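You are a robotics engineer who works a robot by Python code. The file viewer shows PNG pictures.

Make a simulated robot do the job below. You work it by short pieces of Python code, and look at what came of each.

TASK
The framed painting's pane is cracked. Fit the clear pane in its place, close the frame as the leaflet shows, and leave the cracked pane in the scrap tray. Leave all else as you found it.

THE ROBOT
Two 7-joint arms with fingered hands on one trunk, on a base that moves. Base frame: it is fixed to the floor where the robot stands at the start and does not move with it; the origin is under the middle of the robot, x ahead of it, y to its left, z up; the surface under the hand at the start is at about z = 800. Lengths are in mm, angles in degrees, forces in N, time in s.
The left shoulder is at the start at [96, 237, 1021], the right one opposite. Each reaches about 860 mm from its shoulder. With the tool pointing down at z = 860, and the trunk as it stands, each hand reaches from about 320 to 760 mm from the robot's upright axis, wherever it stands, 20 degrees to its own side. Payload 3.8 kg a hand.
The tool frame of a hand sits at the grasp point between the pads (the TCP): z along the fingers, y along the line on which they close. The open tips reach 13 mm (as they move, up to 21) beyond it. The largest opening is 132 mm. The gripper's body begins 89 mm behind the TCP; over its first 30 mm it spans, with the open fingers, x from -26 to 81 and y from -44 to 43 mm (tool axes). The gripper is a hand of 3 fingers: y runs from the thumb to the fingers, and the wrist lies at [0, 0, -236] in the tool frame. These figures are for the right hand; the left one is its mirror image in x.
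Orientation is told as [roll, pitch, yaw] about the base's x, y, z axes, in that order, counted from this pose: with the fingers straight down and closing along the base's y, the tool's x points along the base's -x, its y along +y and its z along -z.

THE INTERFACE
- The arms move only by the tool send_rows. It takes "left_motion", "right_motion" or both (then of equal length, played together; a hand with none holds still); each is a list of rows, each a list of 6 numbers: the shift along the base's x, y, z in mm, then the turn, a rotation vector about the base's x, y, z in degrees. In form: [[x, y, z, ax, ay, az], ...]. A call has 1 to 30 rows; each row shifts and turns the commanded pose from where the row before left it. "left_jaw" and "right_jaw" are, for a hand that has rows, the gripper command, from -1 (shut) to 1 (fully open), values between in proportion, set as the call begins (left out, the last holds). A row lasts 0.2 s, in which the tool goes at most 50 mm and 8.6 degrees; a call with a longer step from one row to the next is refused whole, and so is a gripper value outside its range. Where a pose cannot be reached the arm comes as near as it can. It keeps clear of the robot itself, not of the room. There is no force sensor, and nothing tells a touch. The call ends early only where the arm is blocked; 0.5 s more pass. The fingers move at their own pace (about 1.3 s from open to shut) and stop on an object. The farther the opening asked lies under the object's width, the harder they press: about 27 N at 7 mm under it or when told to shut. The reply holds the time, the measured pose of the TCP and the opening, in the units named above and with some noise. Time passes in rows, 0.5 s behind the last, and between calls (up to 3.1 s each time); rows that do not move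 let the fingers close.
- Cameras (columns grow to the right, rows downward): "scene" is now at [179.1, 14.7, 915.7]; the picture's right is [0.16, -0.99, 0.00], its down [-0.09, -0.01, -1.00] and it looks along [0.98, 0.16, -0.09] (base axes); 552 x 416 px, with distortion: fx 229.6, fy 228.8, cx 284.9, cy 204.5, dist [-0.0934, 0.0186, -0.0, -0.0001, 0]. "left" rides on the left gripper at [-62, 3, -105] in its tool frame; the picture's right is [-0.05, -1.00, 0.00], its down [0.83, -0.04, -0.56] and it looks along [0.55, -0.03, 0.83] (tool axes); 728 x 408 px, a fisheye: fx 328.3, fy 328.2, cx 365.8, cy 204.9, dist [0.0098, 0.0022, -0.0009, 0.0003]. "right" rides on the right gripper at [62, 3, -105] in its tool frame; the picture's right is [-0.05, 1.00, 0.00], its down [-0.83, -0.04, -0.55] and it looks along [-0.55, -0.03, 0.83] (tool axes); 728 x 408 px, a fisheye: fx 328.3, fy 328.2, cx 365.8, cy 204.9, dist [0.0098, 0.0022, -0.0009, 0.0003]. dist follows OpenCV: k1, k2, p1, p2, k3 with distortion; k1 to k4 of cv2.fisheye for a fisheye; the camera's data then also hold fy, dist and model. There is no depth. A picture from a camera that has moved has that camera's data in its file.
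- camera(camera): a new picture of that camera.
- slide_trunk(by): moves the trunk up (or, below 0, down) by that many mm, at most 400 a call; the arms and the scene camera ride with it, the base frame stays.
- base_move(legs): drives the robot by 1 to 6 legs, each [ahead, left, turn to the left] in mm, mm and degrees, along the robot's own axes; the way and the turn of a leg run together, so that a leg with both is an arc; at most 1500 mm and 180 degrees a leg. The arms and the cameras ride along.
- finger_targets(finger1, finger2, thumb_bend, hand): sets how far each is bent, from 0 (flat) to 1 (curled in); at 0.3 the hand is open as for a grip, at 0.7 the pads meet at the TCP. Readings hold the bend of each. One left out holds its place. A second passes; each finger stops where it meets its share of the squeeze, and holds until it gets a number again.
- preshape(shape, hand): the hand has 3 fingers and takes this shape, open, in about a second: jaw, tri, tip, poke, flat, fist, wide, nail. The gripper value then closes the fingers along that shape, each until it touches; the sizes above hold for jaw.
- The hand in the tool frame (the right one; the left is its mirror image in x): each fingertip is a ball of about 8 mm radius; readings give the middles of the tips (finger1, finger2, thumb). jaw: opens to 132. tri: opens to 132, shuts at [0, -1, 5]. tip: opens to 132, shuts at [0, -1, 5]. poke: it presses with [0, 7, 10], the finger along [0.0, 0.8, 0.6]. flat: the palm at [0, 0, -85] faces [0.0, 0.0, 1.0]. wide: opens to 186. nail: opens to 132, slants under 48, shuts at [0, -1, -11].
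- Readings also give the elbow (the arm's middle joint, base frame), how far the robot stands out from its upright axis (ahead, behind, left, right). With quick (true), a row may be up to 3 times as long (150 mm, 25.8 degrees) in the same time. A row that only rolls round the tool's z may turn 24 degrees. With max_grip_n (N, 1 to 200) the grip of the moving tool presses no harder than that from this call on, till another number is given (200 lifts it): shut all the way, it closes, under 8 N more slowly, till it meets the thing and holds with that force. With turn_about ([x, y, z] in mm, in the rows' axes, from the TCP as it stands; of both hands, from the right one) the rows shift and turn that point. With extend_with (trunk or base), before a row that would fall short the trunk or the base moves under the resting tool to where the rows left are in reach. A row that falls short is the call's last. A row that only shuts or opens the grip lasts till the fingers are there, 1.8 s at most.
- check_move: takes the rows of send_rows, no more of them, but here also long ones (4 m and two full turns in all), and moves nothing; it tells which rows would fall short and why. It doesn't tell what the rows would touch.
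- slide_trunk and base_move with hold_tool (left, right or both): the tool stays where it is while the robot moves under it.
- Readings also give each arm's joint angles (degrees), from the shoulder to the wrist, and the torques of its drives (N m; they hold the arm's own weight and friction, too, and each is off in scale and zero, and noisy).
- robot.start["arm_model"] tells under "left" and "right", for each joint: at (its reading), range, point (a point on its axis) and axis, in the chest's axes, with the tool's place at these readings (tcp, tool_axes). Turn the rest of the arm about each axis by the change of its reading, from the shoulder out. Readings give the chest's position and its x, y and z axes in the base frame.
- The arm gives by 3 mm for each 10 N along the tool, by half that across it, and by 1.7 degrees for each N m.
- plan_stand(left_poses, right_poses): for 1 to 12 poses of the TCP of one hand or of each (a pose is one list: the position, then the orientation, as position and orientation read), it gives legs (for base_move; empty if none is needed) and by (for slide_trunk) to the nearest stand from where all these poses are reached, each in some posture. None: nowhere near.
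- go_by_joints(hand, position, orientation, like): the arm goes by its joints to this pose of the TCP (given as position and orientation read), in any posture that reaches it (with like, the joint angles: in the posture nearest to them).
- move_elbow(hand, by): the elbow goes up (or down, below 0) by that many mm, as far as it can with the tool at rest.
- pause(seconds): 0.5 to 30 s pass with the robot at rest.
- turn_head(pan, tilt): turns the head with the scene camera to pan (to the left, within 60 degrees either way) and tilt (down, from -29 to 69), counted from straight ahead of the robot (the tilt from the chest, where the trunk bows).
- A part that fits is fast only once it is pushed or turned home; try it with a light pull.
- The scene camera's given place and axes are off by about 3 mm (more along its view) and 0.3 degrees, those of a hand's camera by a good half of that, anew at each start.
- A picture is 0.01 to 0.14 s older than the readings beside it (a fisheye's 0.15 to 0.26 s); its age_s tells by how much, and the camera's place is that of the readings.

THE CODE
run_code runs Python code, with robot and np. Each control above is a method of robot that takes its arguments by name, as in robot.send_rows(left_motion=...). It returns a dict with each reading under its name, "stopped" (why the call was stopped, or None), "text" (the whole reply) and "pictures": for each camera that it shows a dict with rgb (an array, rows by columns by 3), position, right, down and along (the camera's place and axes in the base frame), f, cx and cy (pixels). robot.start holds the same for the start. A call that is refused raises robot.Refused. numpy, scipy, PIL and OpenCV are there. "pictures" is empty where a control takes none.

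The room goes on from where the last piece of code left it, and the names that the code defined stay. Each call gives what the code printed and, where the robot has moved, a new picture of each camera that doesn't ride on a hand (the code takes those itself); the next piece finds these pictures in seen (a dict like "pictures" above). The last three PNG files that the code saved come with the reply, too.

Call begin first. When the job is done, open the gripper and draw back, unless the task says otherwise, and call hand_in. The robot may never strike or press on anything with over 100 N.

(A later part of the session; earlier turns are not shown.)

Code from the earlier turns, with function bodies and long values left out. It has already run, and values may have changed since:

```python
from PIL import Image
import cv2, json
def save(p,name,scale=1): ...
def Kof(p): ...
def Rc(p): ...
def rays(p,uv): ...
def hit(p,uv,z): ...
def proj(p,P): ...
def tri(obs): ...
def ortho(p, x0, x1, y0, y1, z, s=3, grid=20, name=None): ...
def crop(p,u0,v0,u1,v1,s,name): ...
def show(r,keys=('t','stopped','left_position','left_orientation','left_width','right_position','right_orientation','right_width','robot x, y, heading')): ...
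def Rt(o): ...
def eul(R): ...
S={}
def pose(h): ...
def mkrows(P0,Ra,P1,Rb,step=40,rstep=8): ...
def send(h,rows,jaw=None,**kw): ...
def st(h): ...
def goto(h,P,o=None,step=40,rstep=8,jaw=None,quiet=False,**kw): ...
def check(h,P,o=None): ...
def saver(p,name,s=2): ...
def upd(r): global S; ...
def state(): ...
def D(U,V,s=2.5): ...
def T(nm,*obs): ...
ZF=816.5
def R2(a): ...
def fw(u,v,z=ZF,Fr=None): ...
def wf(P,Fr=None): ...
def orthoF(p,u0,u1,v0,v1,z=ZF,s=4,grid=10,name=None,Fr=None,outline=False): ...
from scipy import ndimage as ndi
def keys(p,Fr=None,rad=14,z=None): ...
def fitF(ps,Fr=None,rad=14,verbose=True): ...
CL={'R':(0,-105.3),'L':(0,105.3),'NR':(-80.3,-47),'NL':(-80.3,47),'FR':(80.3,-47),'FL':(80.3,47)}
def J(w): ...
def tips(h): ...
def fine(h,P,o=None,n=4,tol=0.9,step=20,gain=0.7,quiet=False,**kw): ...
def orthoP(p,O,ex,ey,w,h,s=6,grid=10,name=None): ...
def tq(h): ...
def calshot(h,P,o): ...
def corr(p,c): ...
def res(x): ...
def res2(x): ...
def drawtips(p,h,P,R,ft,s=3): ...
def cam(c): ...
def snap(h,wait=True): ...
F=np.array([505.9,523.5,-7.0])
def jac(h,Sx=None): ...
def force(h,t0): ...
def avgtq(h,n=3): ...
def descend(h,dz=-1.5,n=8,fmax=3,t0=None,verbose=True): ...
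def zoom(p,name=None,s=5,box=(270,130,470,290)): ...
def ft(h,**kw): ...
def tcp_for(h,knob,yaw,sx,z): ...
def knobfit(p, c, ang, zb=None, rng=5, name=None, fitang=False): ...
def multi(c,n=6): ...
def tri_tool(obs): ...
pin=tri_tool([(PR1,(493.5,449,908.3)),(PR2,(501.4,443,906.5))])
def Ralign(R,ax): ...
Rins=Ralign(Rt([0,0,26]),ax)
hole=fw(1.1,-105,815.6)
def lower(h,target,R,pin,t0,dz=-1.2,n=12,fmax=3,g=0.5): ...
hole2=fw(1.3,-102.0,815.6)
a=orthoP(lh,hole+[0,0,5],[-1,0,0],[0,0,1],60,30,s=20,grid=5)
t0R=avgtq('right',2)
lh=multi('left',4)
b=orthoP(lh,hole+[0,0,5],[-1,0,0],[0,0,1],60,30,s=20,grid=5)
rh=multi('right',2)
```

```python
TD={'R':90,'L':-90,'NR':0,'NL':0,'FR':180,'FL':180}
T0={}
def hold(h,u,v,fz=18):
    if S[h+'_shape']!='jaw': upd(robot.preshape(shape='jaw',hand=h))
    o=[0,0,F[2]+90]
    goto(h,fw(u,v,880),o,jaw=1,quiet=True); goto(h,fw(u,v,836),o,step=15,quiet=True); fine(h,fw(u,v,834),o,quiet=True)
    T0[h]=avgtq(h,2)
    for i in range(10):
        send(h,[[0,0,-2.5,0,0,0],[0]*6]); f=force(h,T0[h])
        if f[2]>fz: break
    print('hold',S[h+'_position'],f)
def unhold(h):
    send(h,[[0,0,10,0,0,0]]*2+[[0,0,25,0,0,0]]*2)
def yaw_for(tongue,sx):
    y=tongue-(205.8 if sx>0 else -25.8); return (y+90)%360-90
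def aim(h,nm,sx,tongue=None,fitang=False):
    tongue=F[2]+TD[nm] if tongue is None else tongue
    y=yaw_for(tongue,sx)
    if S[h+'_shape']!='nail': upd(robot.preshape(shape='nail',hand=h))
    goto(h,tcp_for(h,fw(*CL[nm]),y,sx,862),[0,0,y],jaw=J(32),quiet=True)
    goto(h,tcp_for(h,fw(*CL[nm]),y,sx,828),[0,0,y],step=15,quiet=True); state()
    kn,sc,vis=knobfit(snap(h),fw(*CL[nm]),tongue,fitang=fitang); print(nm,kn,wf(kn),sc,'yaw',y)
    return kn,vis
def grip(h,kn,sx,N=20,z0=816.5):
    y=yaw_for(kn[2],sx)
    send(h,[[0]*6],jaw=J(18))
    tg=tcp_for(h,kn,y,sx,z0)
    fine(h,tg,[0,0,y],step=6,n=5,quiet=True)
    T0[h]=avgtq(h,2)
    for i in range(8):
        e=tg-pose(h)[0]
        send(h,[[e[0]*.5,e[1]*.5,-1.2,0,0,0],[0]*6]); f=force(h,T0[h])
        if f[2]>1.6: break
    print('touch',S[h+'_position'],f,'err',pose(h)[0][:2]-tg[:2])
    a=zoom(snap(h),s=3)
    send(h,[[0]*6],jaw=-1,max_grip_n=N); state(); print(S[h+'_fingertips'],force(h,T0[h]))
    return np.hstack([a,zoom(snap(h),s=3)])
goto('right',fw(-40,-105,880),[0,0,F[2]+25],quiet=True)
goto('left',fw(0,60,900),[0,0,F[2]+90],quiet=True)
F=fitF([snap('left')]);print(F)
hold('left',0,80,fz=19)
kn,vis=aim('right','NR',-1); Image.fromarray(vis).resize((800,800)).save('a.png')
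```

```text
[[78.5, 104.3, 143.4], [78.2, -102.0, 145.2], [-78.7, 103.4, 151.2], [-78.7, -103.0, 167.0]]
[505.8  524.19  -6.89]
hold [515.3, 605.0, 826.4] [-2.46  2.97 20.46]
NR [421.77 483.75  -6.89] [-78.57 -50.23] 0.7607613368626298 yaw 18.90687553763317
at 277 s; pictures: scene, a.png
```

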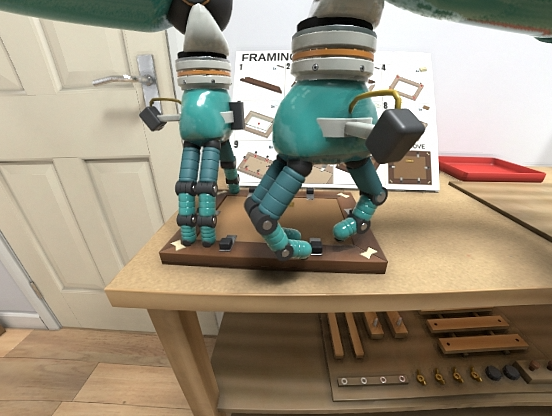

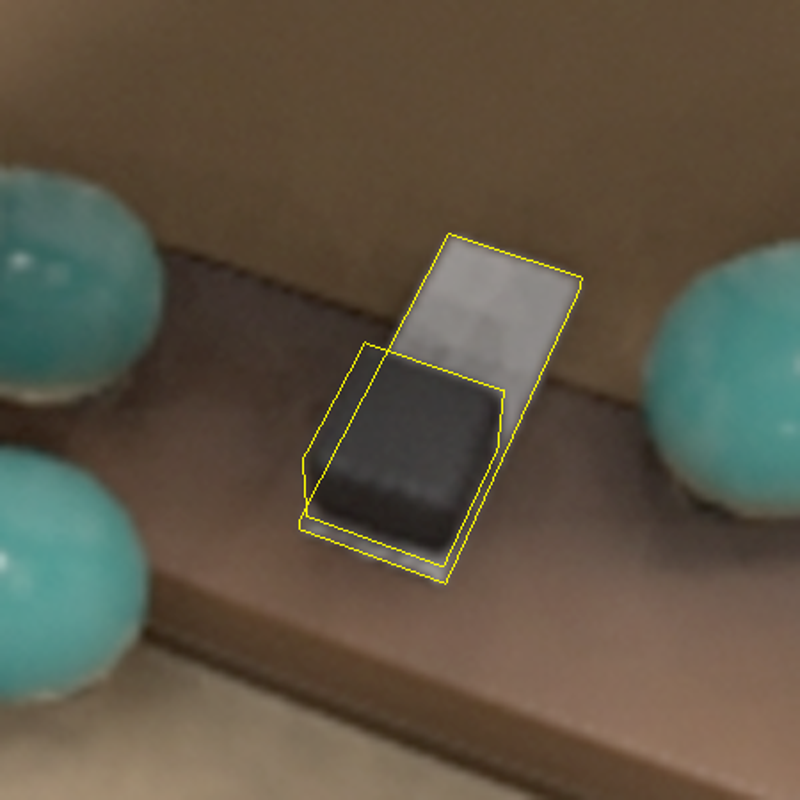

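```python
im=grip('right',kn,-1)
def pull(h,rise=5.3,n=12):
    z0=pose(h)[0][2]; xy=pose(h)[0][:2]
    for i in range(n):
        send(h,[[0,0,1.1,0,0,0],[0]*6]); f=force(h,T0[h]); dz=pose(h)[0][2]-z0
        print(round(dz,1),f)
        if dz>=rise and f[2]>-2: break
    return z0
z0=pull('right')
b=np.hstack([zoom(snap('right'),s=3),zoom(cam('left'),s=3,box=(380,50,580,210))])
Image.fromarray(np.vstack([im,b])).save('a.png'); print(S['right_fingertips'])
```

```text
touch [416.6, 481.1, 813.4] [-0.41  0.32  2.03] err [ 0.63 -1.08]
[[12.2, 5.9, -10.4], [-12.0, 14.9, -10.9], [-0.4, -9.5, -12.1]] [ 0.04 -1.2   2.13]
0.6 [ 0.16 -3.49  3.17]
0.8 [ 1.2  -2.41  0.52]
1.2 [-0.35 -2.45 -2.71]
1.2 [-0.14 -2.39 -4.03]
1.8 [ 0.66 -2.28 -3.91]
2.7 [ 1.14 -2.19 -5.13]
3.1 [-0.32 -2.66 -6.65]
6.3 [-0.09 -1.97 -1.81]
[[12.3, 0.4, -13.2], [-11.9, 14.2, -9.3], [-0.5, -8.1, -11.1]]
at 292 s; pictures: scene, a.png
```

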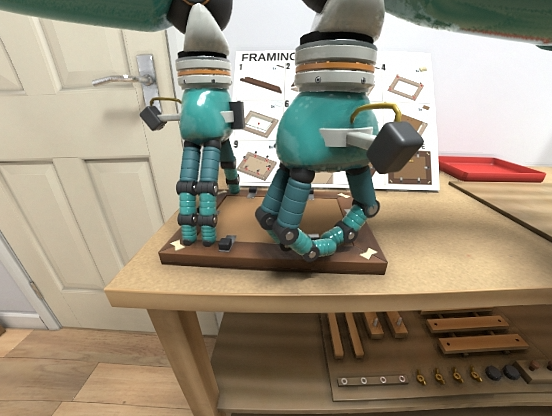

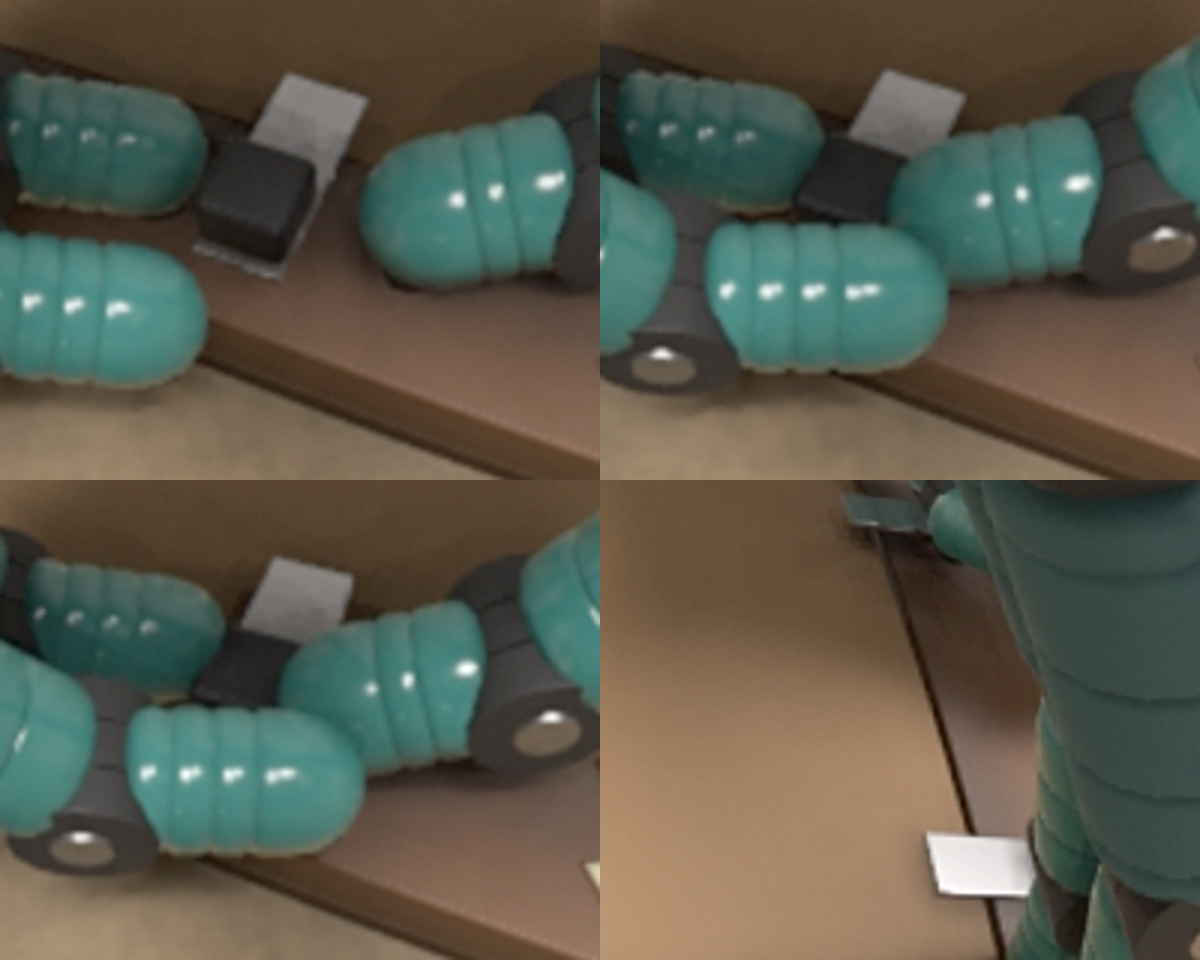

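```python
def knob_tool(h,sx):
    f=np.array(S[h+'_fingertips']); i=0 if np.sign(f[0,0])==sx else 1
    return (f[i]+f[2])/2
def swivel(h,sx,ang,z0,zlift=4.3,n=6):
    P,R=pose(h); kt=knob_tool(h,sx); c=P+R@kt
    for i in range(n):
        P,R=pose(h); f=force(h,T0[h]); k=P+R@kt
        d=np.r_[np.clip(0.25*f[:2],-1,1)*0.8+0.3*(c-k)[:2],0.6*(z0+zlift-P[2])]
        send(h,[list(d/2)+[0,0,ang/n/2]]*2+[[0]*6],turn_about=list(map(float,R@kt)))
        P,R=pose(h); print(S[h+'_orientation'],P+R@kt-c,round(P[2]-z0,1),force(h,T0[h]))
def letgo(h,z0,zrel=3.0):
    send(h,[[0,0,z0+zrel-pose(h)[0][2],0,0,0],[0]*6])
    send(h,[[0]*6],jaw=J(22)); state()
    send(h,[[0,0,6,0,0,0]]*3+[[0]*6])
swivel('right',-1,88,z0)
a=zoom(snap('right'),s=3)
letgo('right',z0)
b=zoom(snap('right'),s=3); Image.fromarray(np.hstack([a,b])).save('a.png')
```

```text
[0.2, 0.0, 33.6] [ 0.99  0.45 -0.98] 5.2 [-0.44  0.32 -1.08]
[0.1, 0.1, 48.0] [ 1.9   0.16 -0.49] 5.7 [-1.03  0.86 -1.41]
[0.3, 0.4, 62.9] [-0.12  0.16 -2.62] 3.6 [0.71 0.21 0.4 ]
[0.3, 0.4, 77.4] [ 0.54  1.08 -1.92] 4.3 [ 0.64  0.08 -0.73]
[0.0, 0.3, 92.1] [ 0.62  0.95 -1.22] 5.0 [-0.87  1.    0.97]
[-0.1, 0.4, 107.0] [ 2.03  0.41 -2.14] 4.1 [-0.3   2.5  -0.27]
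at 303 s; pictures: scene, a.png
```

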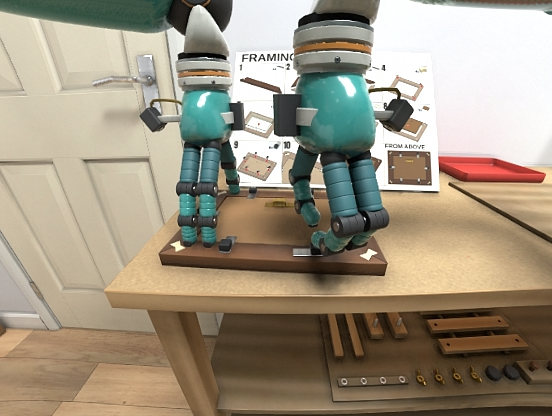

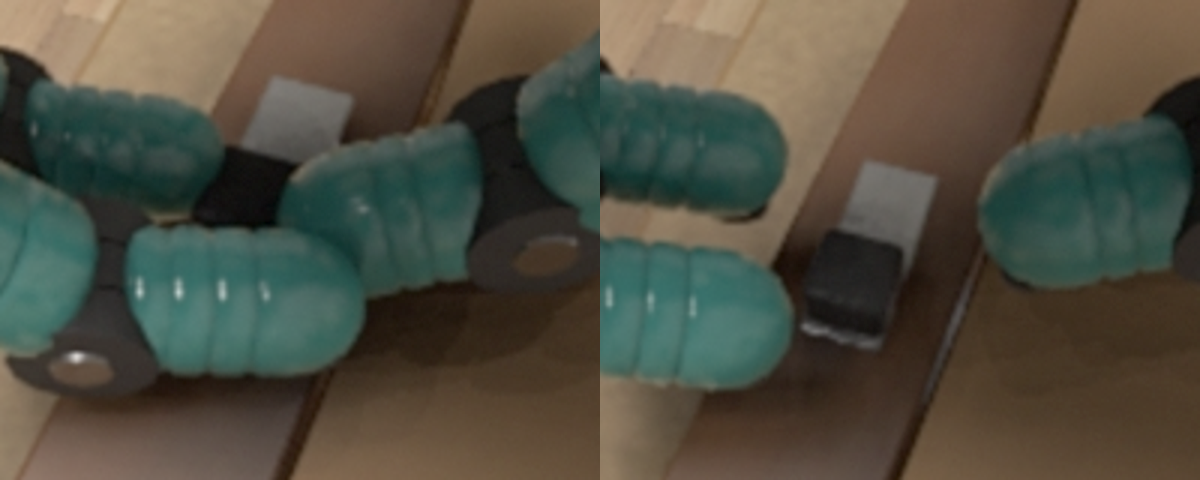

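```python
send('right',[[0,0,15,0,0,0]]*2)
kn,vis=aim('right','FR',1); Image.fromarray(vis).resize((700,700)).save('b.png')
```

```text
FR [577.72 465.3  173.11] [ 78.47 -49.83] 0.8083838984042547 yaw -32.69312446236685
at 310 s; pictures: scene, b.png
```

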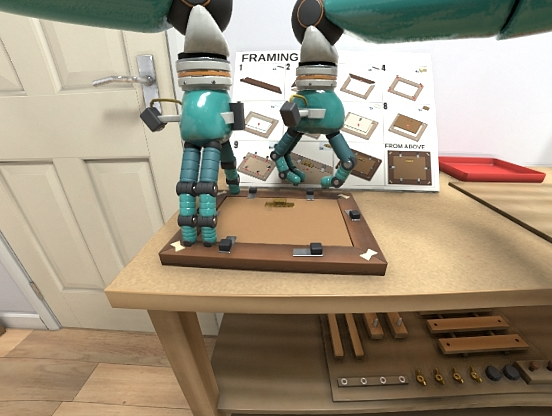

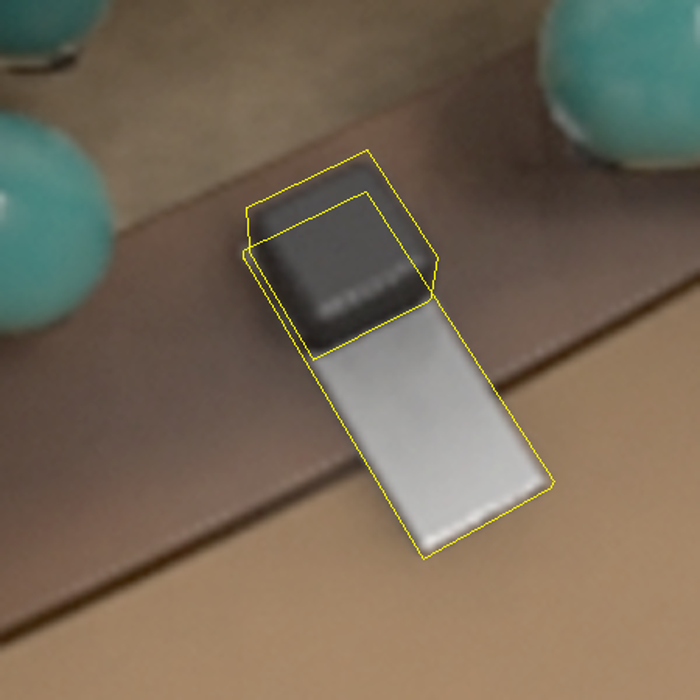

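```python
im=grip('right',kn,1)
z0=pull('right')
b=np.hstack([zoom(snap('right'),s=3),zoom(cam('left'),s=3,box=(180,50,380,210))])
Image.fromarray(np.vstack([im,b])).save('a.png'); print(S['right_fingertips'])
```

```text
touch [583.8, 462.8, 813.3] [-0.06  0.99  2.88] err [0.81 0.41]
[[12.1, 14.0, -11.6], [-12.1, 9.4, -9.8], [0.0, -11.2, -13.2]] [2.2  0.95 2.52]
0.0 [2.79 1.21 1.64]
0.4 [ 2.81  2.66 -0.06]
1.9 [ 0.32  1.56 -3.62]
2.8 [-0.57 -1.82 -3.54]
4.2 [ 0.97 -1.85 -3.97]
4.6 [-0.15 -2.47 -3.88]
5.6 [-0.53 -0.25 -5.03]
5.9 [-0.26 -1.37 -5.03]
6.6 [ 0.02  0.47 -6.2 ]
7.1 [ 1.25  0.74 -7.15]
11.4 [-0.19  0.72  0.14]
[[12.2, 13.7, -9.1], [-11.6, 0.0, -11.9], [-0.6, -9.1, -10.5]]
at 328 s; pictures: scene, a.png
```

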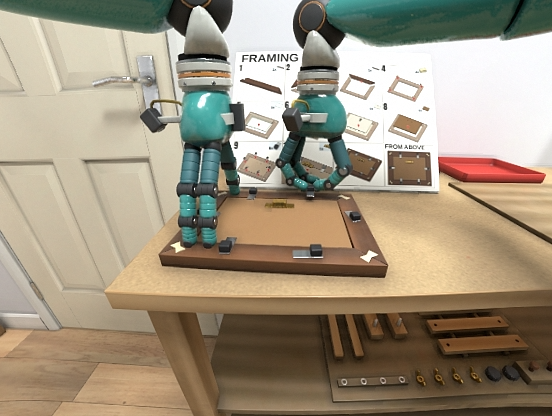

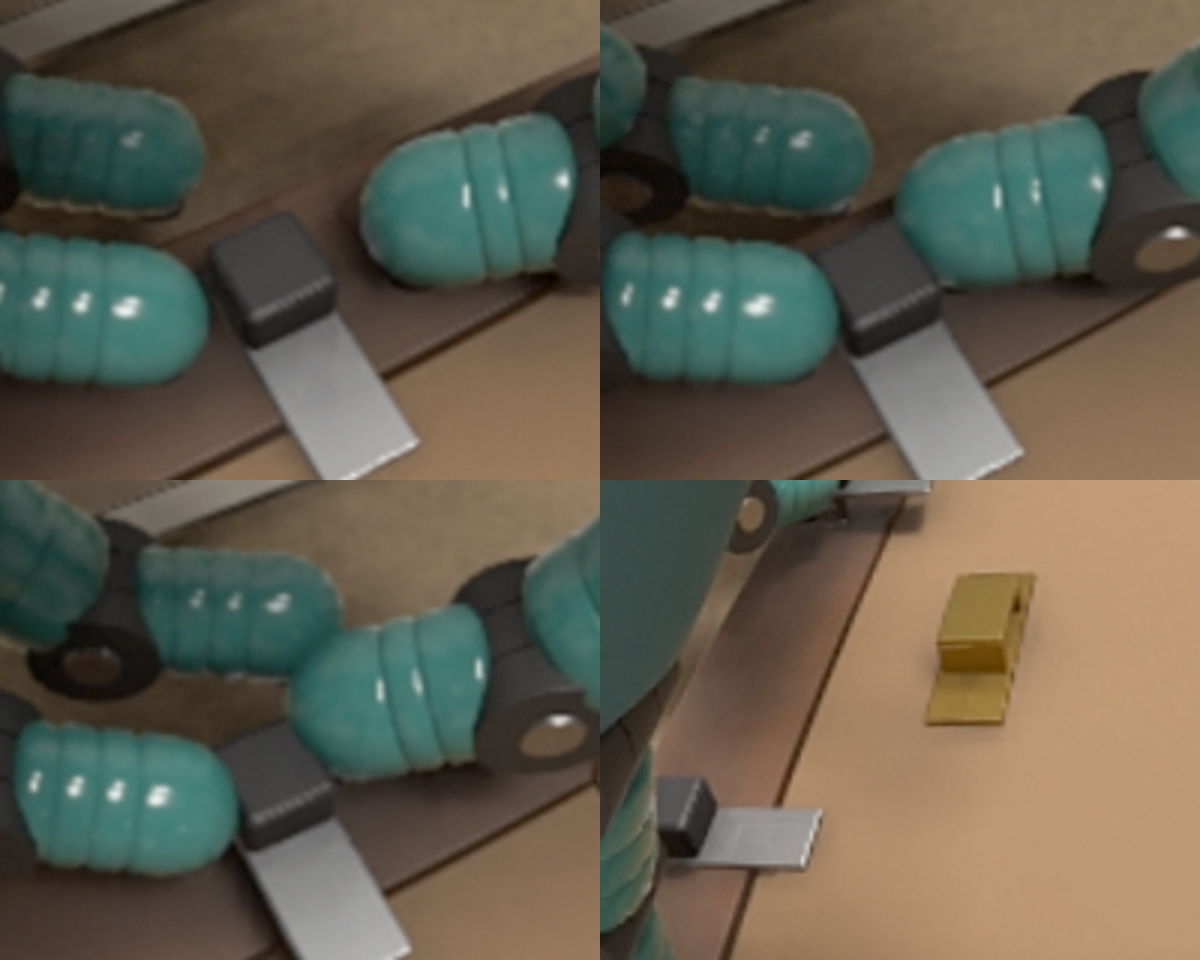

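```python
lh=multi('left',4); rh=multi('right',3)
P,R=pose('right'); print(P+R@knob_tool('right',1),kn)
b=orthoP(lh,np.r_[kn[:2],821],[-1,0,0],[0,0,1],50,30,s=20,grid=5)
Image.fromarray((255*(b/255.)**.6).astype(np.uint8)).save('a.png')
print(fitF([lh]),F)
k2,sc,vis=knobfit(rh,kn,kn[2],zb=824.8,fitang=True); print(k2,sc); Image.fromarray(vis).resize((700,700)).save('b.png')
```

```text
[578.36 467.08 833.09] [577.72 465.3  173.11]
[[79.4, 102.3, 143.6], [75.2, -104.1, 117.6], None, [-80.5, -103.4, 165.9]]
[504.78 524.03  -7.64] [505.8  524.19  -6.89]
[576.95 464.62 169.88] 0.808780597361281
at 328 s; pictures: a.png, b.png
```

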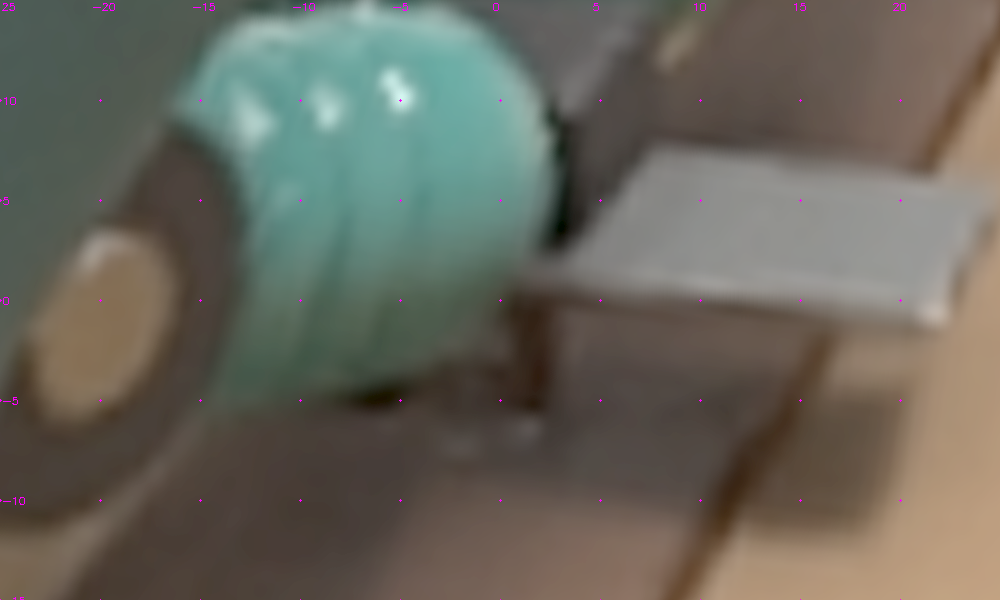

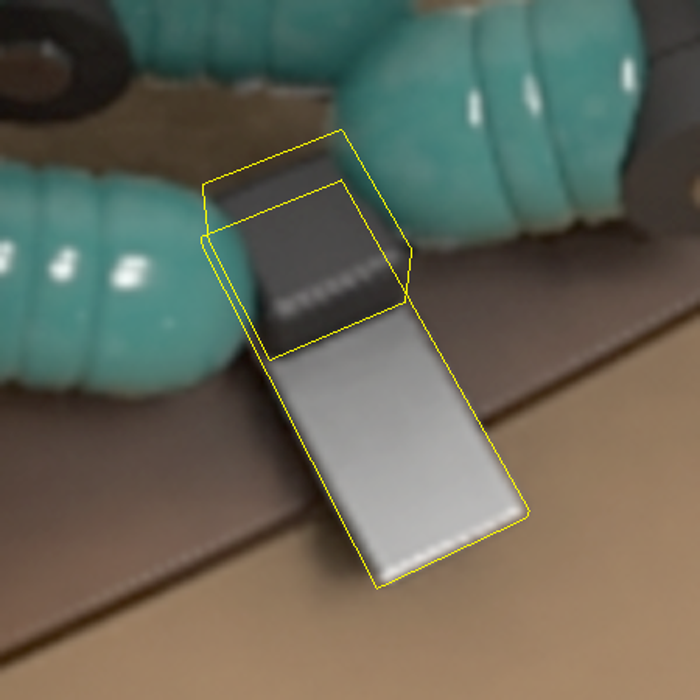

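```python
xy=pose('right')[0][:2]
for i in range(6):
    P=pose('right')[0]; e=xy-P[:2]
    send('right',[[e[0]*.4,e[1]*.4,-1.1,0,0,0],[0]*6]); f=force('right',T0['right']); P=pose('right')[0]; print(P[:2]-xy,round(P[2]-z0,1),f)
    if f[2]>2.5 or P[2]-z0<5.5: break
zoom(snap('right'),'a.png',s=4);
```

```text
[0.9 0.1] 10.8 [0.37 0.27 0.56]
[0.9 0. ] 9.5 [2.12 0.15 1.57]
[0.6 0. ] 9.2 [2.42 0.58 1.39]
[0.5 0. ] 8.1 [2.85 0.47 2.28]
[ 0.9 -1.6] 6.3 [2.77 0.42 2.34]
[0.  0.2] 5.3 [ 2.51 -0.59  1.37]
at 332 s; pictures: scene, a.png
```

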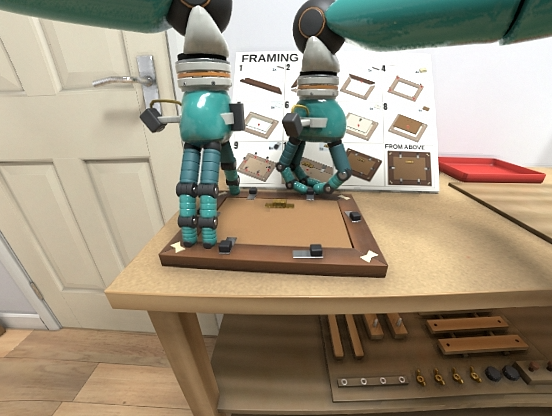

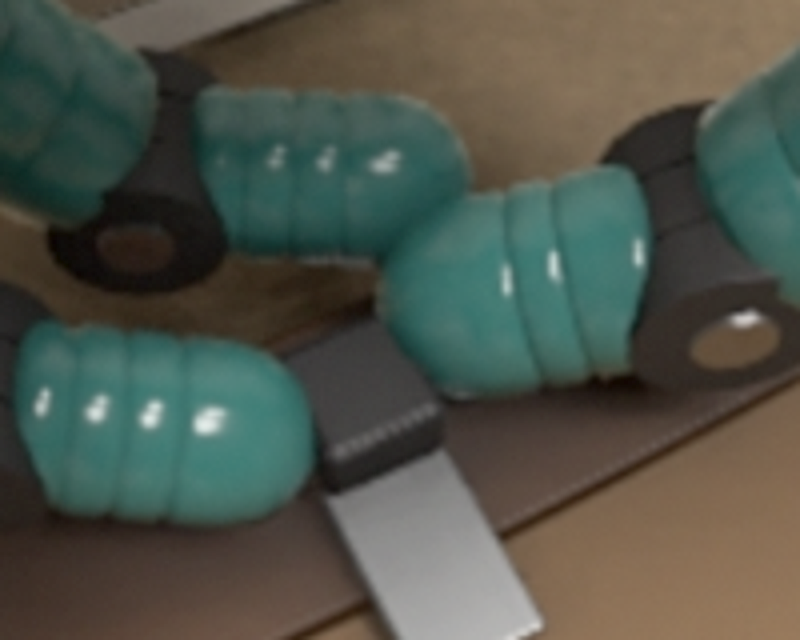

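```python
swivel('right',1,91,z0,zlift=5.0)
a=zoom(snap('right'),s=3)
letgo('right',z0,3.8)
b=zoom(snap('right'),s=3); Image.fromarray(np.hstack([a,b])).save('a.png')
```

```text
[-0.2, -0.2, -17.5] [-0.23  0.49 -0.72] 4.5 [2.97 1.05 0.96]
[-0.1, 0.0, -2.1] [ 0.32 -0.86 -0.3 ] 4.9 [0.58 1.66 0.97]
[-0.2, 0.0, 12.8] [-0.24  1.   -0.3 ] 4.9 [-0.7   1.69  0.33]
[0.0, 0.1, 27.9] [ 0.14  1.14 -0.68] 4.5 [-0.42  2.28  0.26]
[0.1, 0.0, 43.0] [ 0.63  1.22 -0.59] 4.6 [-1.01  0.1   1.47]
[-0.1, -0.2, 58.5] [-0.1   2.84 -1.22] 4.0 [-1.77  1.99  0.33]
at 342 s; pictures: scene, a.png
```

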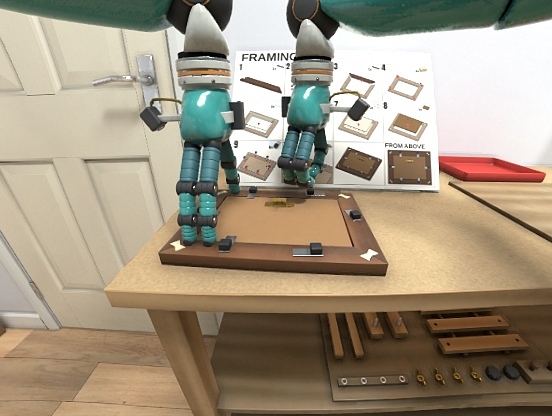

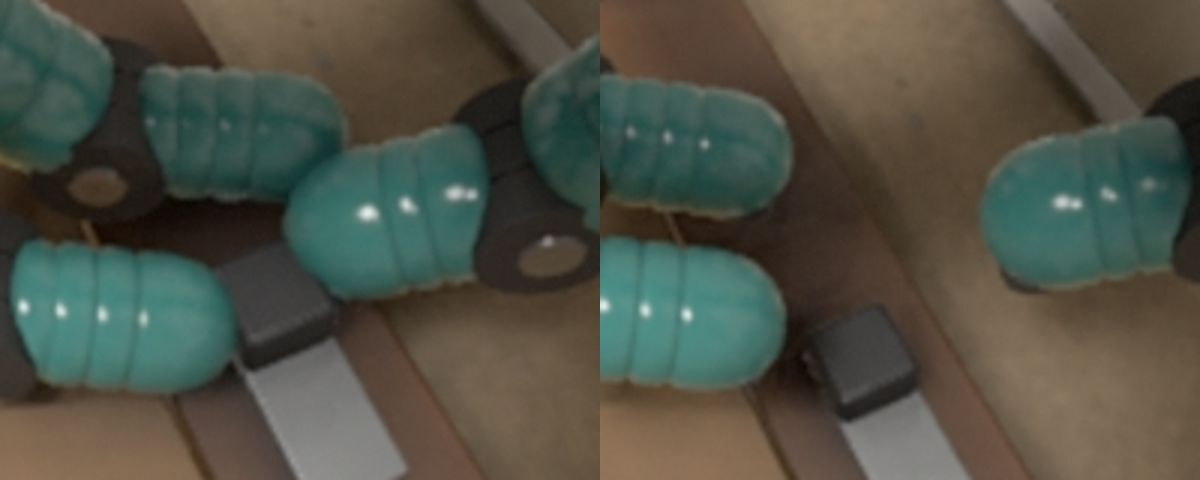

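```python
CL.update({'NR':(-79.5,-48.5),'NL':(-79.5,48.5),'FR':(79.5,-48.5),'FL':(79.5,48.5),'R':(0,-104.5),'L':(0,104.5)})
send('right',[[0,0,15,0,0,0]]*2)
goto('right',fw(0,-100,900),[0,0,F[2]+90],quiet=True)
unhold('left'); goto('left',fw(0,130,900),quiet=True)
upd(robot.preshape(shape='jaw',hand='right')); send('right',[[0]*6],jaw=1)
r1=snap('right'); l1=cam('left'); F=fitF([r1,l1]); print(F)
orthoF(r1,-100,100,-130,130,s=4,name='a.png')
hold('right',0,-5,fz=16)
kn,vis=aim('left','L',1); Image.fromarray(vis).resize((700,700)).save('b.png')
```

```text
[[80.7, 105.3, 169.4], [76.6, -103.0, 146.6], [-77.8, 106.2, 172.8], [-80.9, -102.9, 161.5]]
[[78.9, 104.0, 154.1], [75.5, -103.1, 152.5], [-78.9, 104.6, 153.9], [-81.7, -102.6, 164.1]]
[504.99 525.34  -7.55]
hold [504.0, 519.1, 826.7] [ 0.2  -0.63 16.39]
L [519.28 630.76 -97.55] [  0.31 106.37] 0.8238396441167458 yaw 56.64899959301067
at 363 s; pictures: scene, a.png, b.png
```

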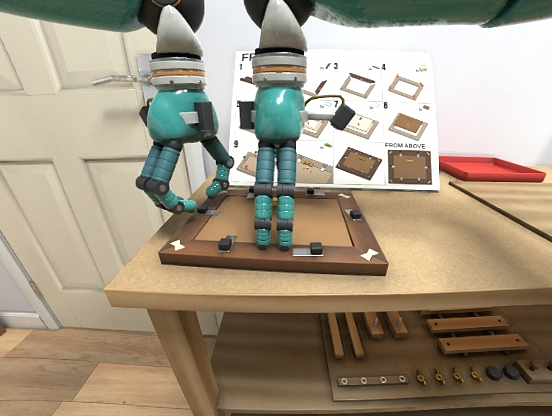

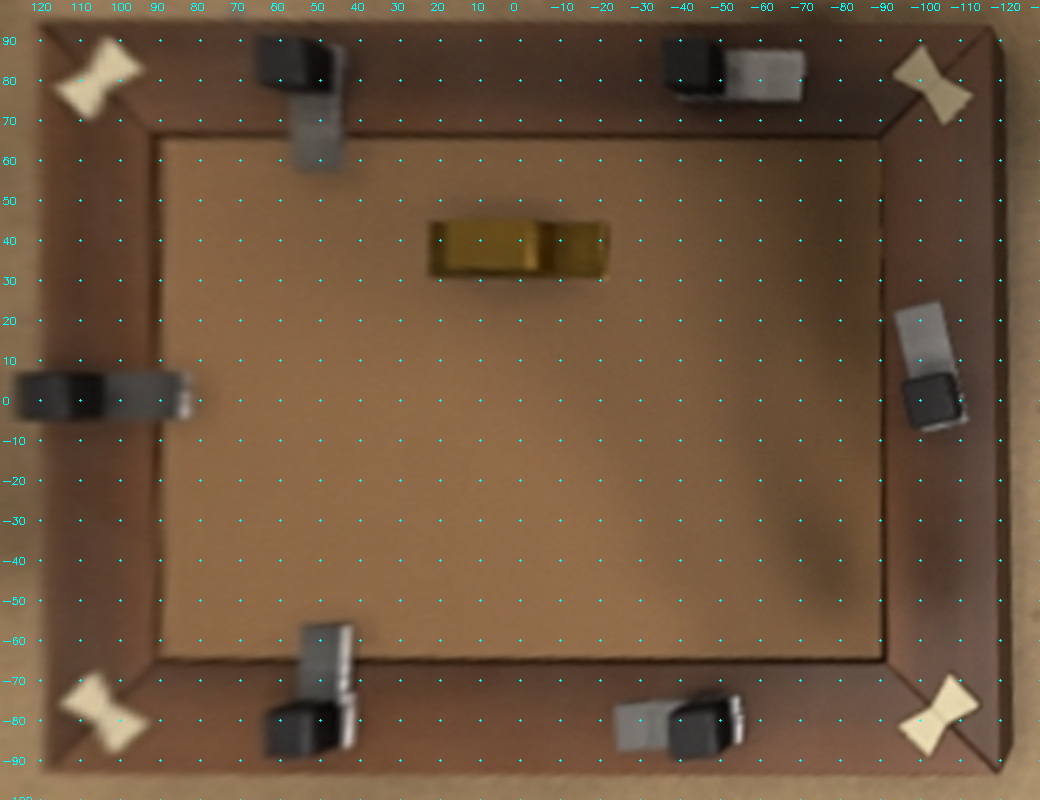

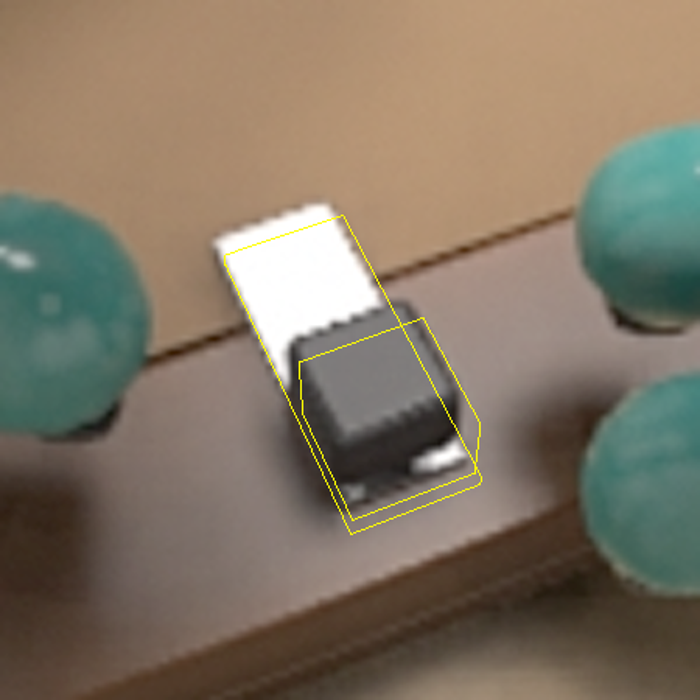

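```python
def knobfit(p,c,ang,zb=None,rng=5,name=None,fitang=False):
    zb=ZF-0.7 if zb is None else zb
    g=np.log(cv2.GaussianBlur(p['rgb'].astype(np.float32),(0,0),0.6)+25)
    gx=cv2.Sobel(g,cv2.CV_32F,1,0,ksize=3);gy=cv2.Sobel(g,cv2.CV_32F,0,1,ksize=3)
    im=p['rgb'].astype(float); teal=ndi.binary_dilation(im[...,1]>im[...,0]*1.2+4,iterations=2)
    segs=[((9,6,1.2),(23.5,6,1.2),1),((9,-6,1.2),(23.5,-6,1.2),1),((24.2,-5,1.2),(24.2,5,1.2),2)]
    kb=np.array([[a,b,z] for a in(-5.3,5.3) for b in(-5.3,5.3) for z in(1.5,9.5)])
    uv=proj(p,np.c_[kb[:,:2]@R2(ang).T+c[:2],kb[:,2]+zb]); idx=cv2.convexHull(uv.astype(np.float32),returnPoints=False).ravel()
    for i,j in zip(idx,np.roll(idx,1)):
        if kb[i,2]==kb[j,2]: segs.append((kb[i]*.88+kb[j]*.12,kb[j]*.88+kb[i]*.12,1))
    A=np.array([np.linspace(a,b,10) for a,b,w in segs]); Wt=np.array([w for a,b,w in segs])[:,None]
    def px(d):
        X=A.reshape(-1,3); return proj(p,np.c_[X[:,:2]@R2(ang+d[2]).T+c[:2]+np.array(d[:2]),X[:,2]+zb]).reshape(len(segs),10,2)
    def sc(d):
        U=px(d); t=U[:,-1]-U[:,0]; t/=np.linalg.norm(t,axis=1)[:,None]
        u=U[...,0].astype(np.float32);v=U[...,1].astype(np.float32)
        dn=cv2.remap(gx,u,v,cv2.INTER_LINEAR)*(-t[:,1])[:,None,None]+cv2.remap(gy,u,v,cv2.INTER_LINEAR)*t[:,0][:,None,None]
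        m=np.sqrt(np.linalg.norm(dn,axis=2))*(1-teal[np.clip(v.round().astype(int),0,407),np.clip(u.round().astype(int),0,727)])
        return (m*Wt).sum()/Wt.sum()/10
    angs=np.arange(-20,20.1,2.5) if fitang else [0]
    best=max(((sc((a,b,t)),a,b,t) for a in np.arange(-rng,rng+.1,.6) for b in np.arange(-rng,rng+.1,.6) for t in angs))
    angs=best[3]+np.arange(-2,2.1,1) if fitang else [0]
    best=max((sc((a,b,t)),a,b,t) for a in best[1]+np.arange(-.6,.7,.15) for b in best[2]+np.arange(-.6,.7,.15) for t in angs)
    d=best[1:]; U=px(d); s=4;hw=60; cu=U.reshape(-1,2).mean(0).astype(int); u0,v0=cu-hw
    vis=cv2.resize(cv2.copyMakeBorder(p['rgb'],99,99,99,99,0)[v0+99:v0+99+2*hw,u0+99:u0+99+2*hw],None,fx=s,fy=s,interpolation=cv2.INTER_CUBIC)
    vis=(255*(vis/255.)**.7).astype(np.uint8)
    cv2.polylines(vis,[np.round(((x-[u0,v0]+.5)*s-.5)*8).astype(np.int32) for x in U],False,(255,0,0),1,shift=3)
    return np.r_[np.array(c[:2])+d[:2],ang+d[2]],best[0],np.ascontiguousarray(vis[::-1,::-1])
kn,sc,vis=knobfit(snap('left'),fw(*CL['L']),F[2]-90); print(kn,wf(kn),sc); Image.fromarray(vis).resize((800,800)).save('b.png')
```

```text
[518.98 627.99 -97.55] [  0.37 103.59] 1.5921880534324324
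at 364 s; pictures: scene, b.png
```

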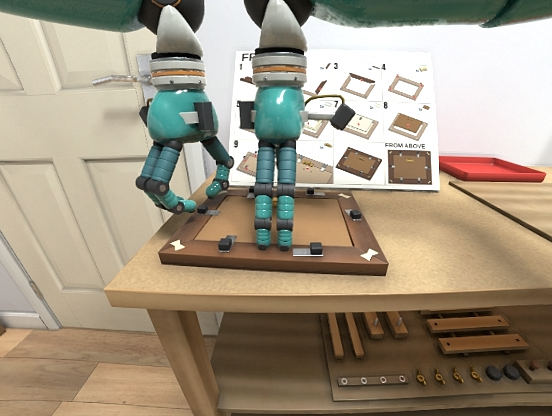

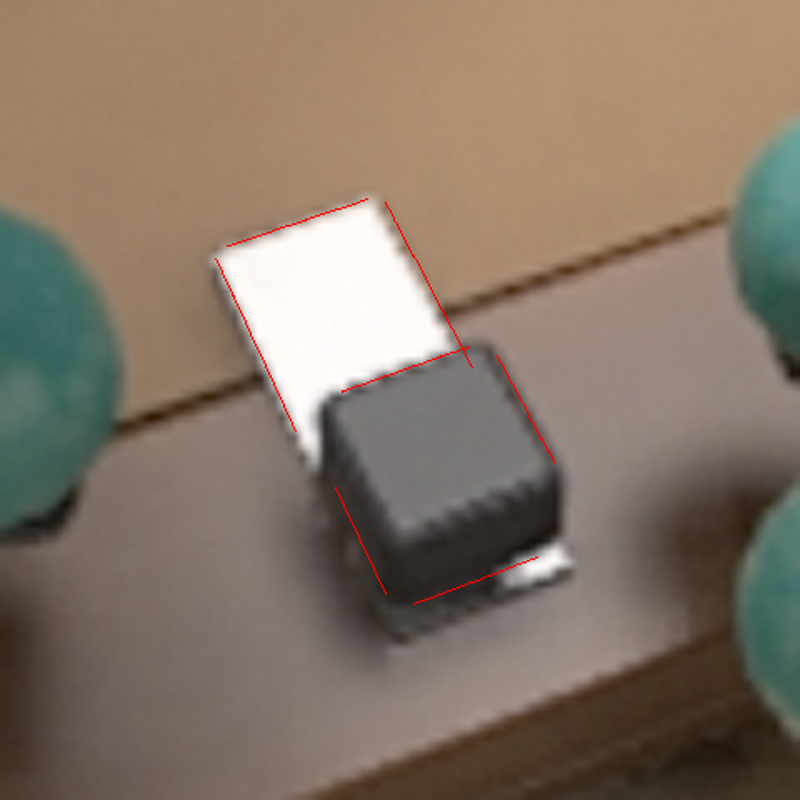

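```python
im=grip('left',kn,1,z0=815.5)
z0=pull('left')
b=np.hstack([zoom(snap('left'),s=3),zoom(cam('right'),s=6,box=(310,20,410,100))])
Image.fromarray(np.vstack([im,b])).save('a.png'); print(S['left_fingertips'])
```

```text
touch [521.0, 633.1, 813.0] [-0.69 -0.67  3.01] err [-0.94 -0.12]
[[-11.4, 8.1, -10.6], [12.2, 12.0, -11.1], [0.1, -11.6, -12.0]] [-0.89  1.74  3.44]
0.0 [-1.06  2.87  3.23]
1.2 [-0.83  2.73  0.51]
1.0 [ 1.41  1.57 -1.46]
2.3 [ 0.98  0.79 -3.26]
3.3 [ 1.65  0.08 -4.84]
3.8 [ 1.68 -0.07 -5.81]
5.9 [ 0.35  0.08 -5.07]
8.8 [-0.09  0.53  1.57]
[[-12.0, 0.3, -13.5], [12.0, 11.8, -9.2], [0.3, -10.2, -10.7]]
at 377 s; pictures: scene, a.png
```

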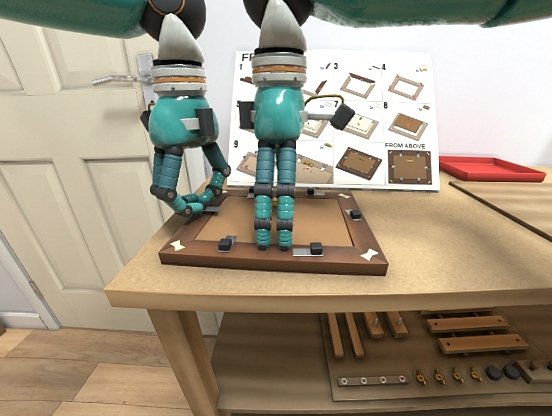

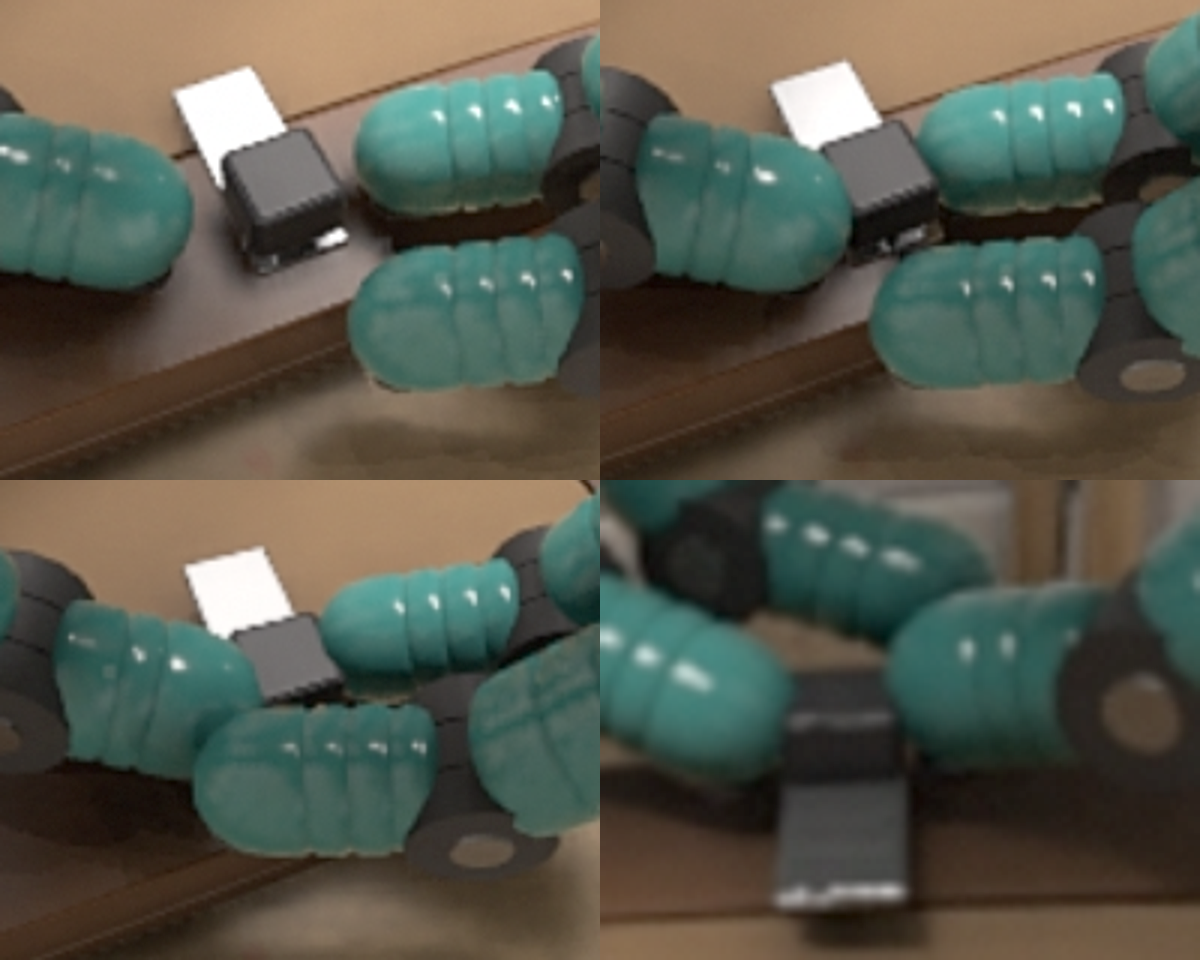

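```python
def settle(h,z0,zt=5.5):
    xy=pose(h)[0][:2]
    for i in range(7):
        P=pose(h)[0]
        if P[2]-z0<zt: break
        e=xy-P[:2]
        send(h,[[e[0]*.4,e[1]*.4,-1.1,0,0,0],[0]*6]); f=force(h,T0[h]); P=pose(h)[0]; print(P[:2]-xy,round(P[2]-z0,1),f)
        if f[2]>3.5: print('BLOCKED'); return False
    return True
if settle('left',z0):
    swivel('left',1,90,z0,zlift=4.8)
    a=zoom(snap('left'),s=3)
    letgo('left',z0,3.5)
    b=zoom(snap('left'),s=3); Image.fromarray(np.hstack([a,b])).save('a.png')
```

```text
[1.3 0.3] 7.5 [-1.02  0.79  2.34]
[ 0.6 -0.2] 6.3 [-0.16  0.64  1.16]
[2.1 0. ] 6.0 [-0.36  0.65  1.3 ]
[-1.1  1.4] 3.5 [0.73 0.23 0.84]
[-0.1, -0.3, 71.4] [ 1.52 -0.79  0.79] 4.3 [ 0.14  0.2  -0.41]
[-0.1, -0.3, 86.7] [ 0.6  -1.72  2.09] 5.6 [ 0.07  0.1  -0.3 ]
[0.0, 0.0, 101.7] [ 1.14 -0.86 -0.08] 3.4 [ 0.36 -0.13  0.91]
[-0.2, 0.1, 116.9] [-1.2  -1.12  2.23] 5.7 [ 1.47 -1.09 -0.52]
[0.2, 0.1, 131.7] [-0.22 -0.57  1.63] 5.1 [-1.16 -2.27  1.57]
[0.1, 0.2, 146.6] [-0.25 -1.1   1.54] 5.0 [ 0.47 -1.73  0.77]
at 390 s; pictures: scene, a.png
```

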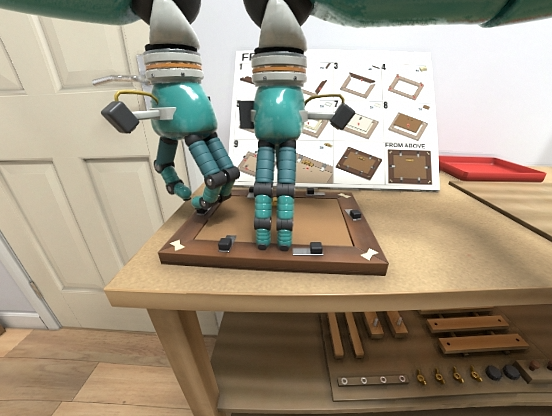

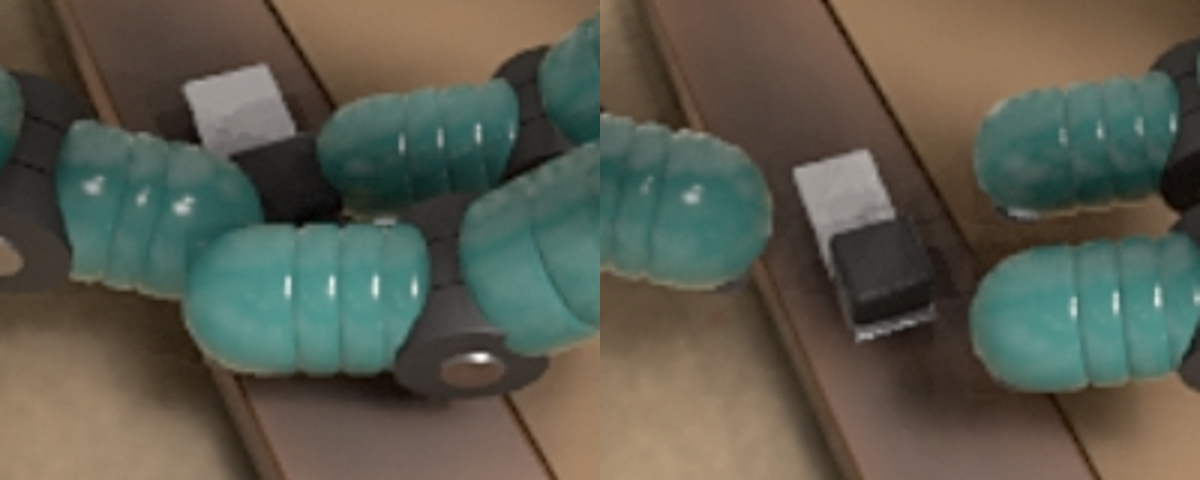

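```python
send('left',[[0,0,15,0,0,0]]*2)
unhold('right')
hold('right',0,-81,fz=27)
kn,vis=aim('left','NL',1); Image.fromarray(vis).resize((700,700)).save('b.png')
```

```text
hold [493.6, 445.3, 825.6] [-1.34 -3.1  31.06]
NL [430.56 581.42  -7.55] [-81.16  45.81] 1.5946815066692344 yaw 146.64899959301064
at 407 s; pictures: scene, b.png
```

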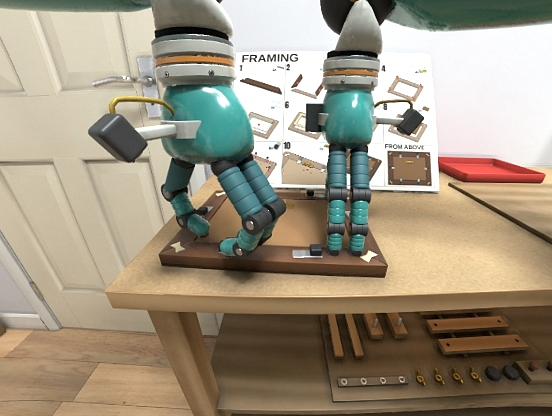

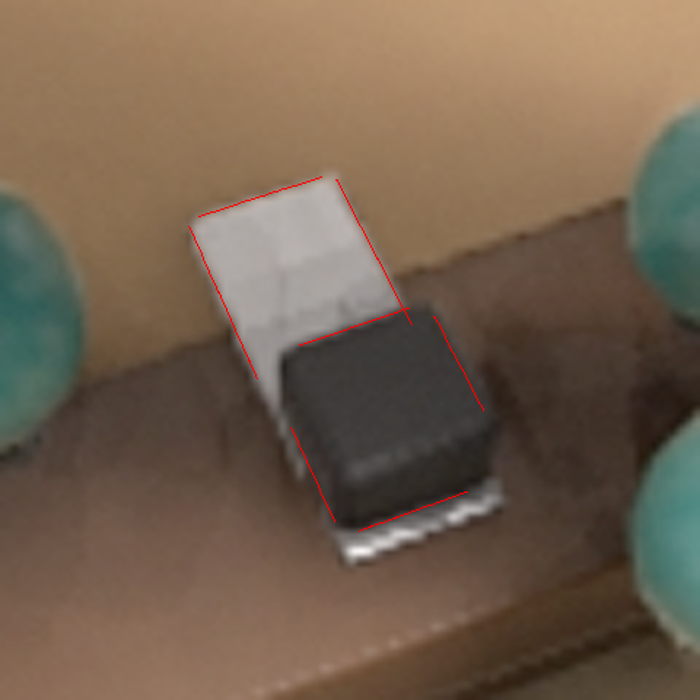

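```python
im=grip('left',kn,1,z0=815.5)
state(); state()
z0=pull('left')
ok=settle('left',z0)
b=np.hstack([zoom(snap('left'),s=3),zoom(cam('right'),s=3,box=(130,0,330,160))])
Image.fromarray(np.vstack([im,b])).save('a.png'); print(S['left_fingertips'])
```

```text
touch [424.5, 584.5, 812.7] [-1.57  0.58  4.99] err [-0.83  0.11]
[[-11.6, 7.7, -10.2], [11.8, 11.0, -11.4], [-0.7, -13.2, -11.7]] [-1.28 -0.01  2.48]
0.2 [-1.22 -0.84 -0.8 ]
0.9 [-1.79  0.25 -0.66]
1.7 [-0.57 -0.5  -1.87]
3.2 [-0.35 -0.27 -0.2 ]
4.0 [-0.2  -0.91 -1.9 ]
4.7 [-0.4  -2.73 -1.58]
5.7 [ 0.03 -1.79 -1.63]
[ 0.5 -0.1] 5.8 [-0.74 -0.71 -1.04]
[-0.1  0. ] 4.5 [-0.65 -2.52 -0.14]
[[-12.1, -0.6, -14.2], [12.3, 12.5, -10.1], [-0.2, -9.1, -11.8]]
at 424 s; pictures: scene, a.png
```

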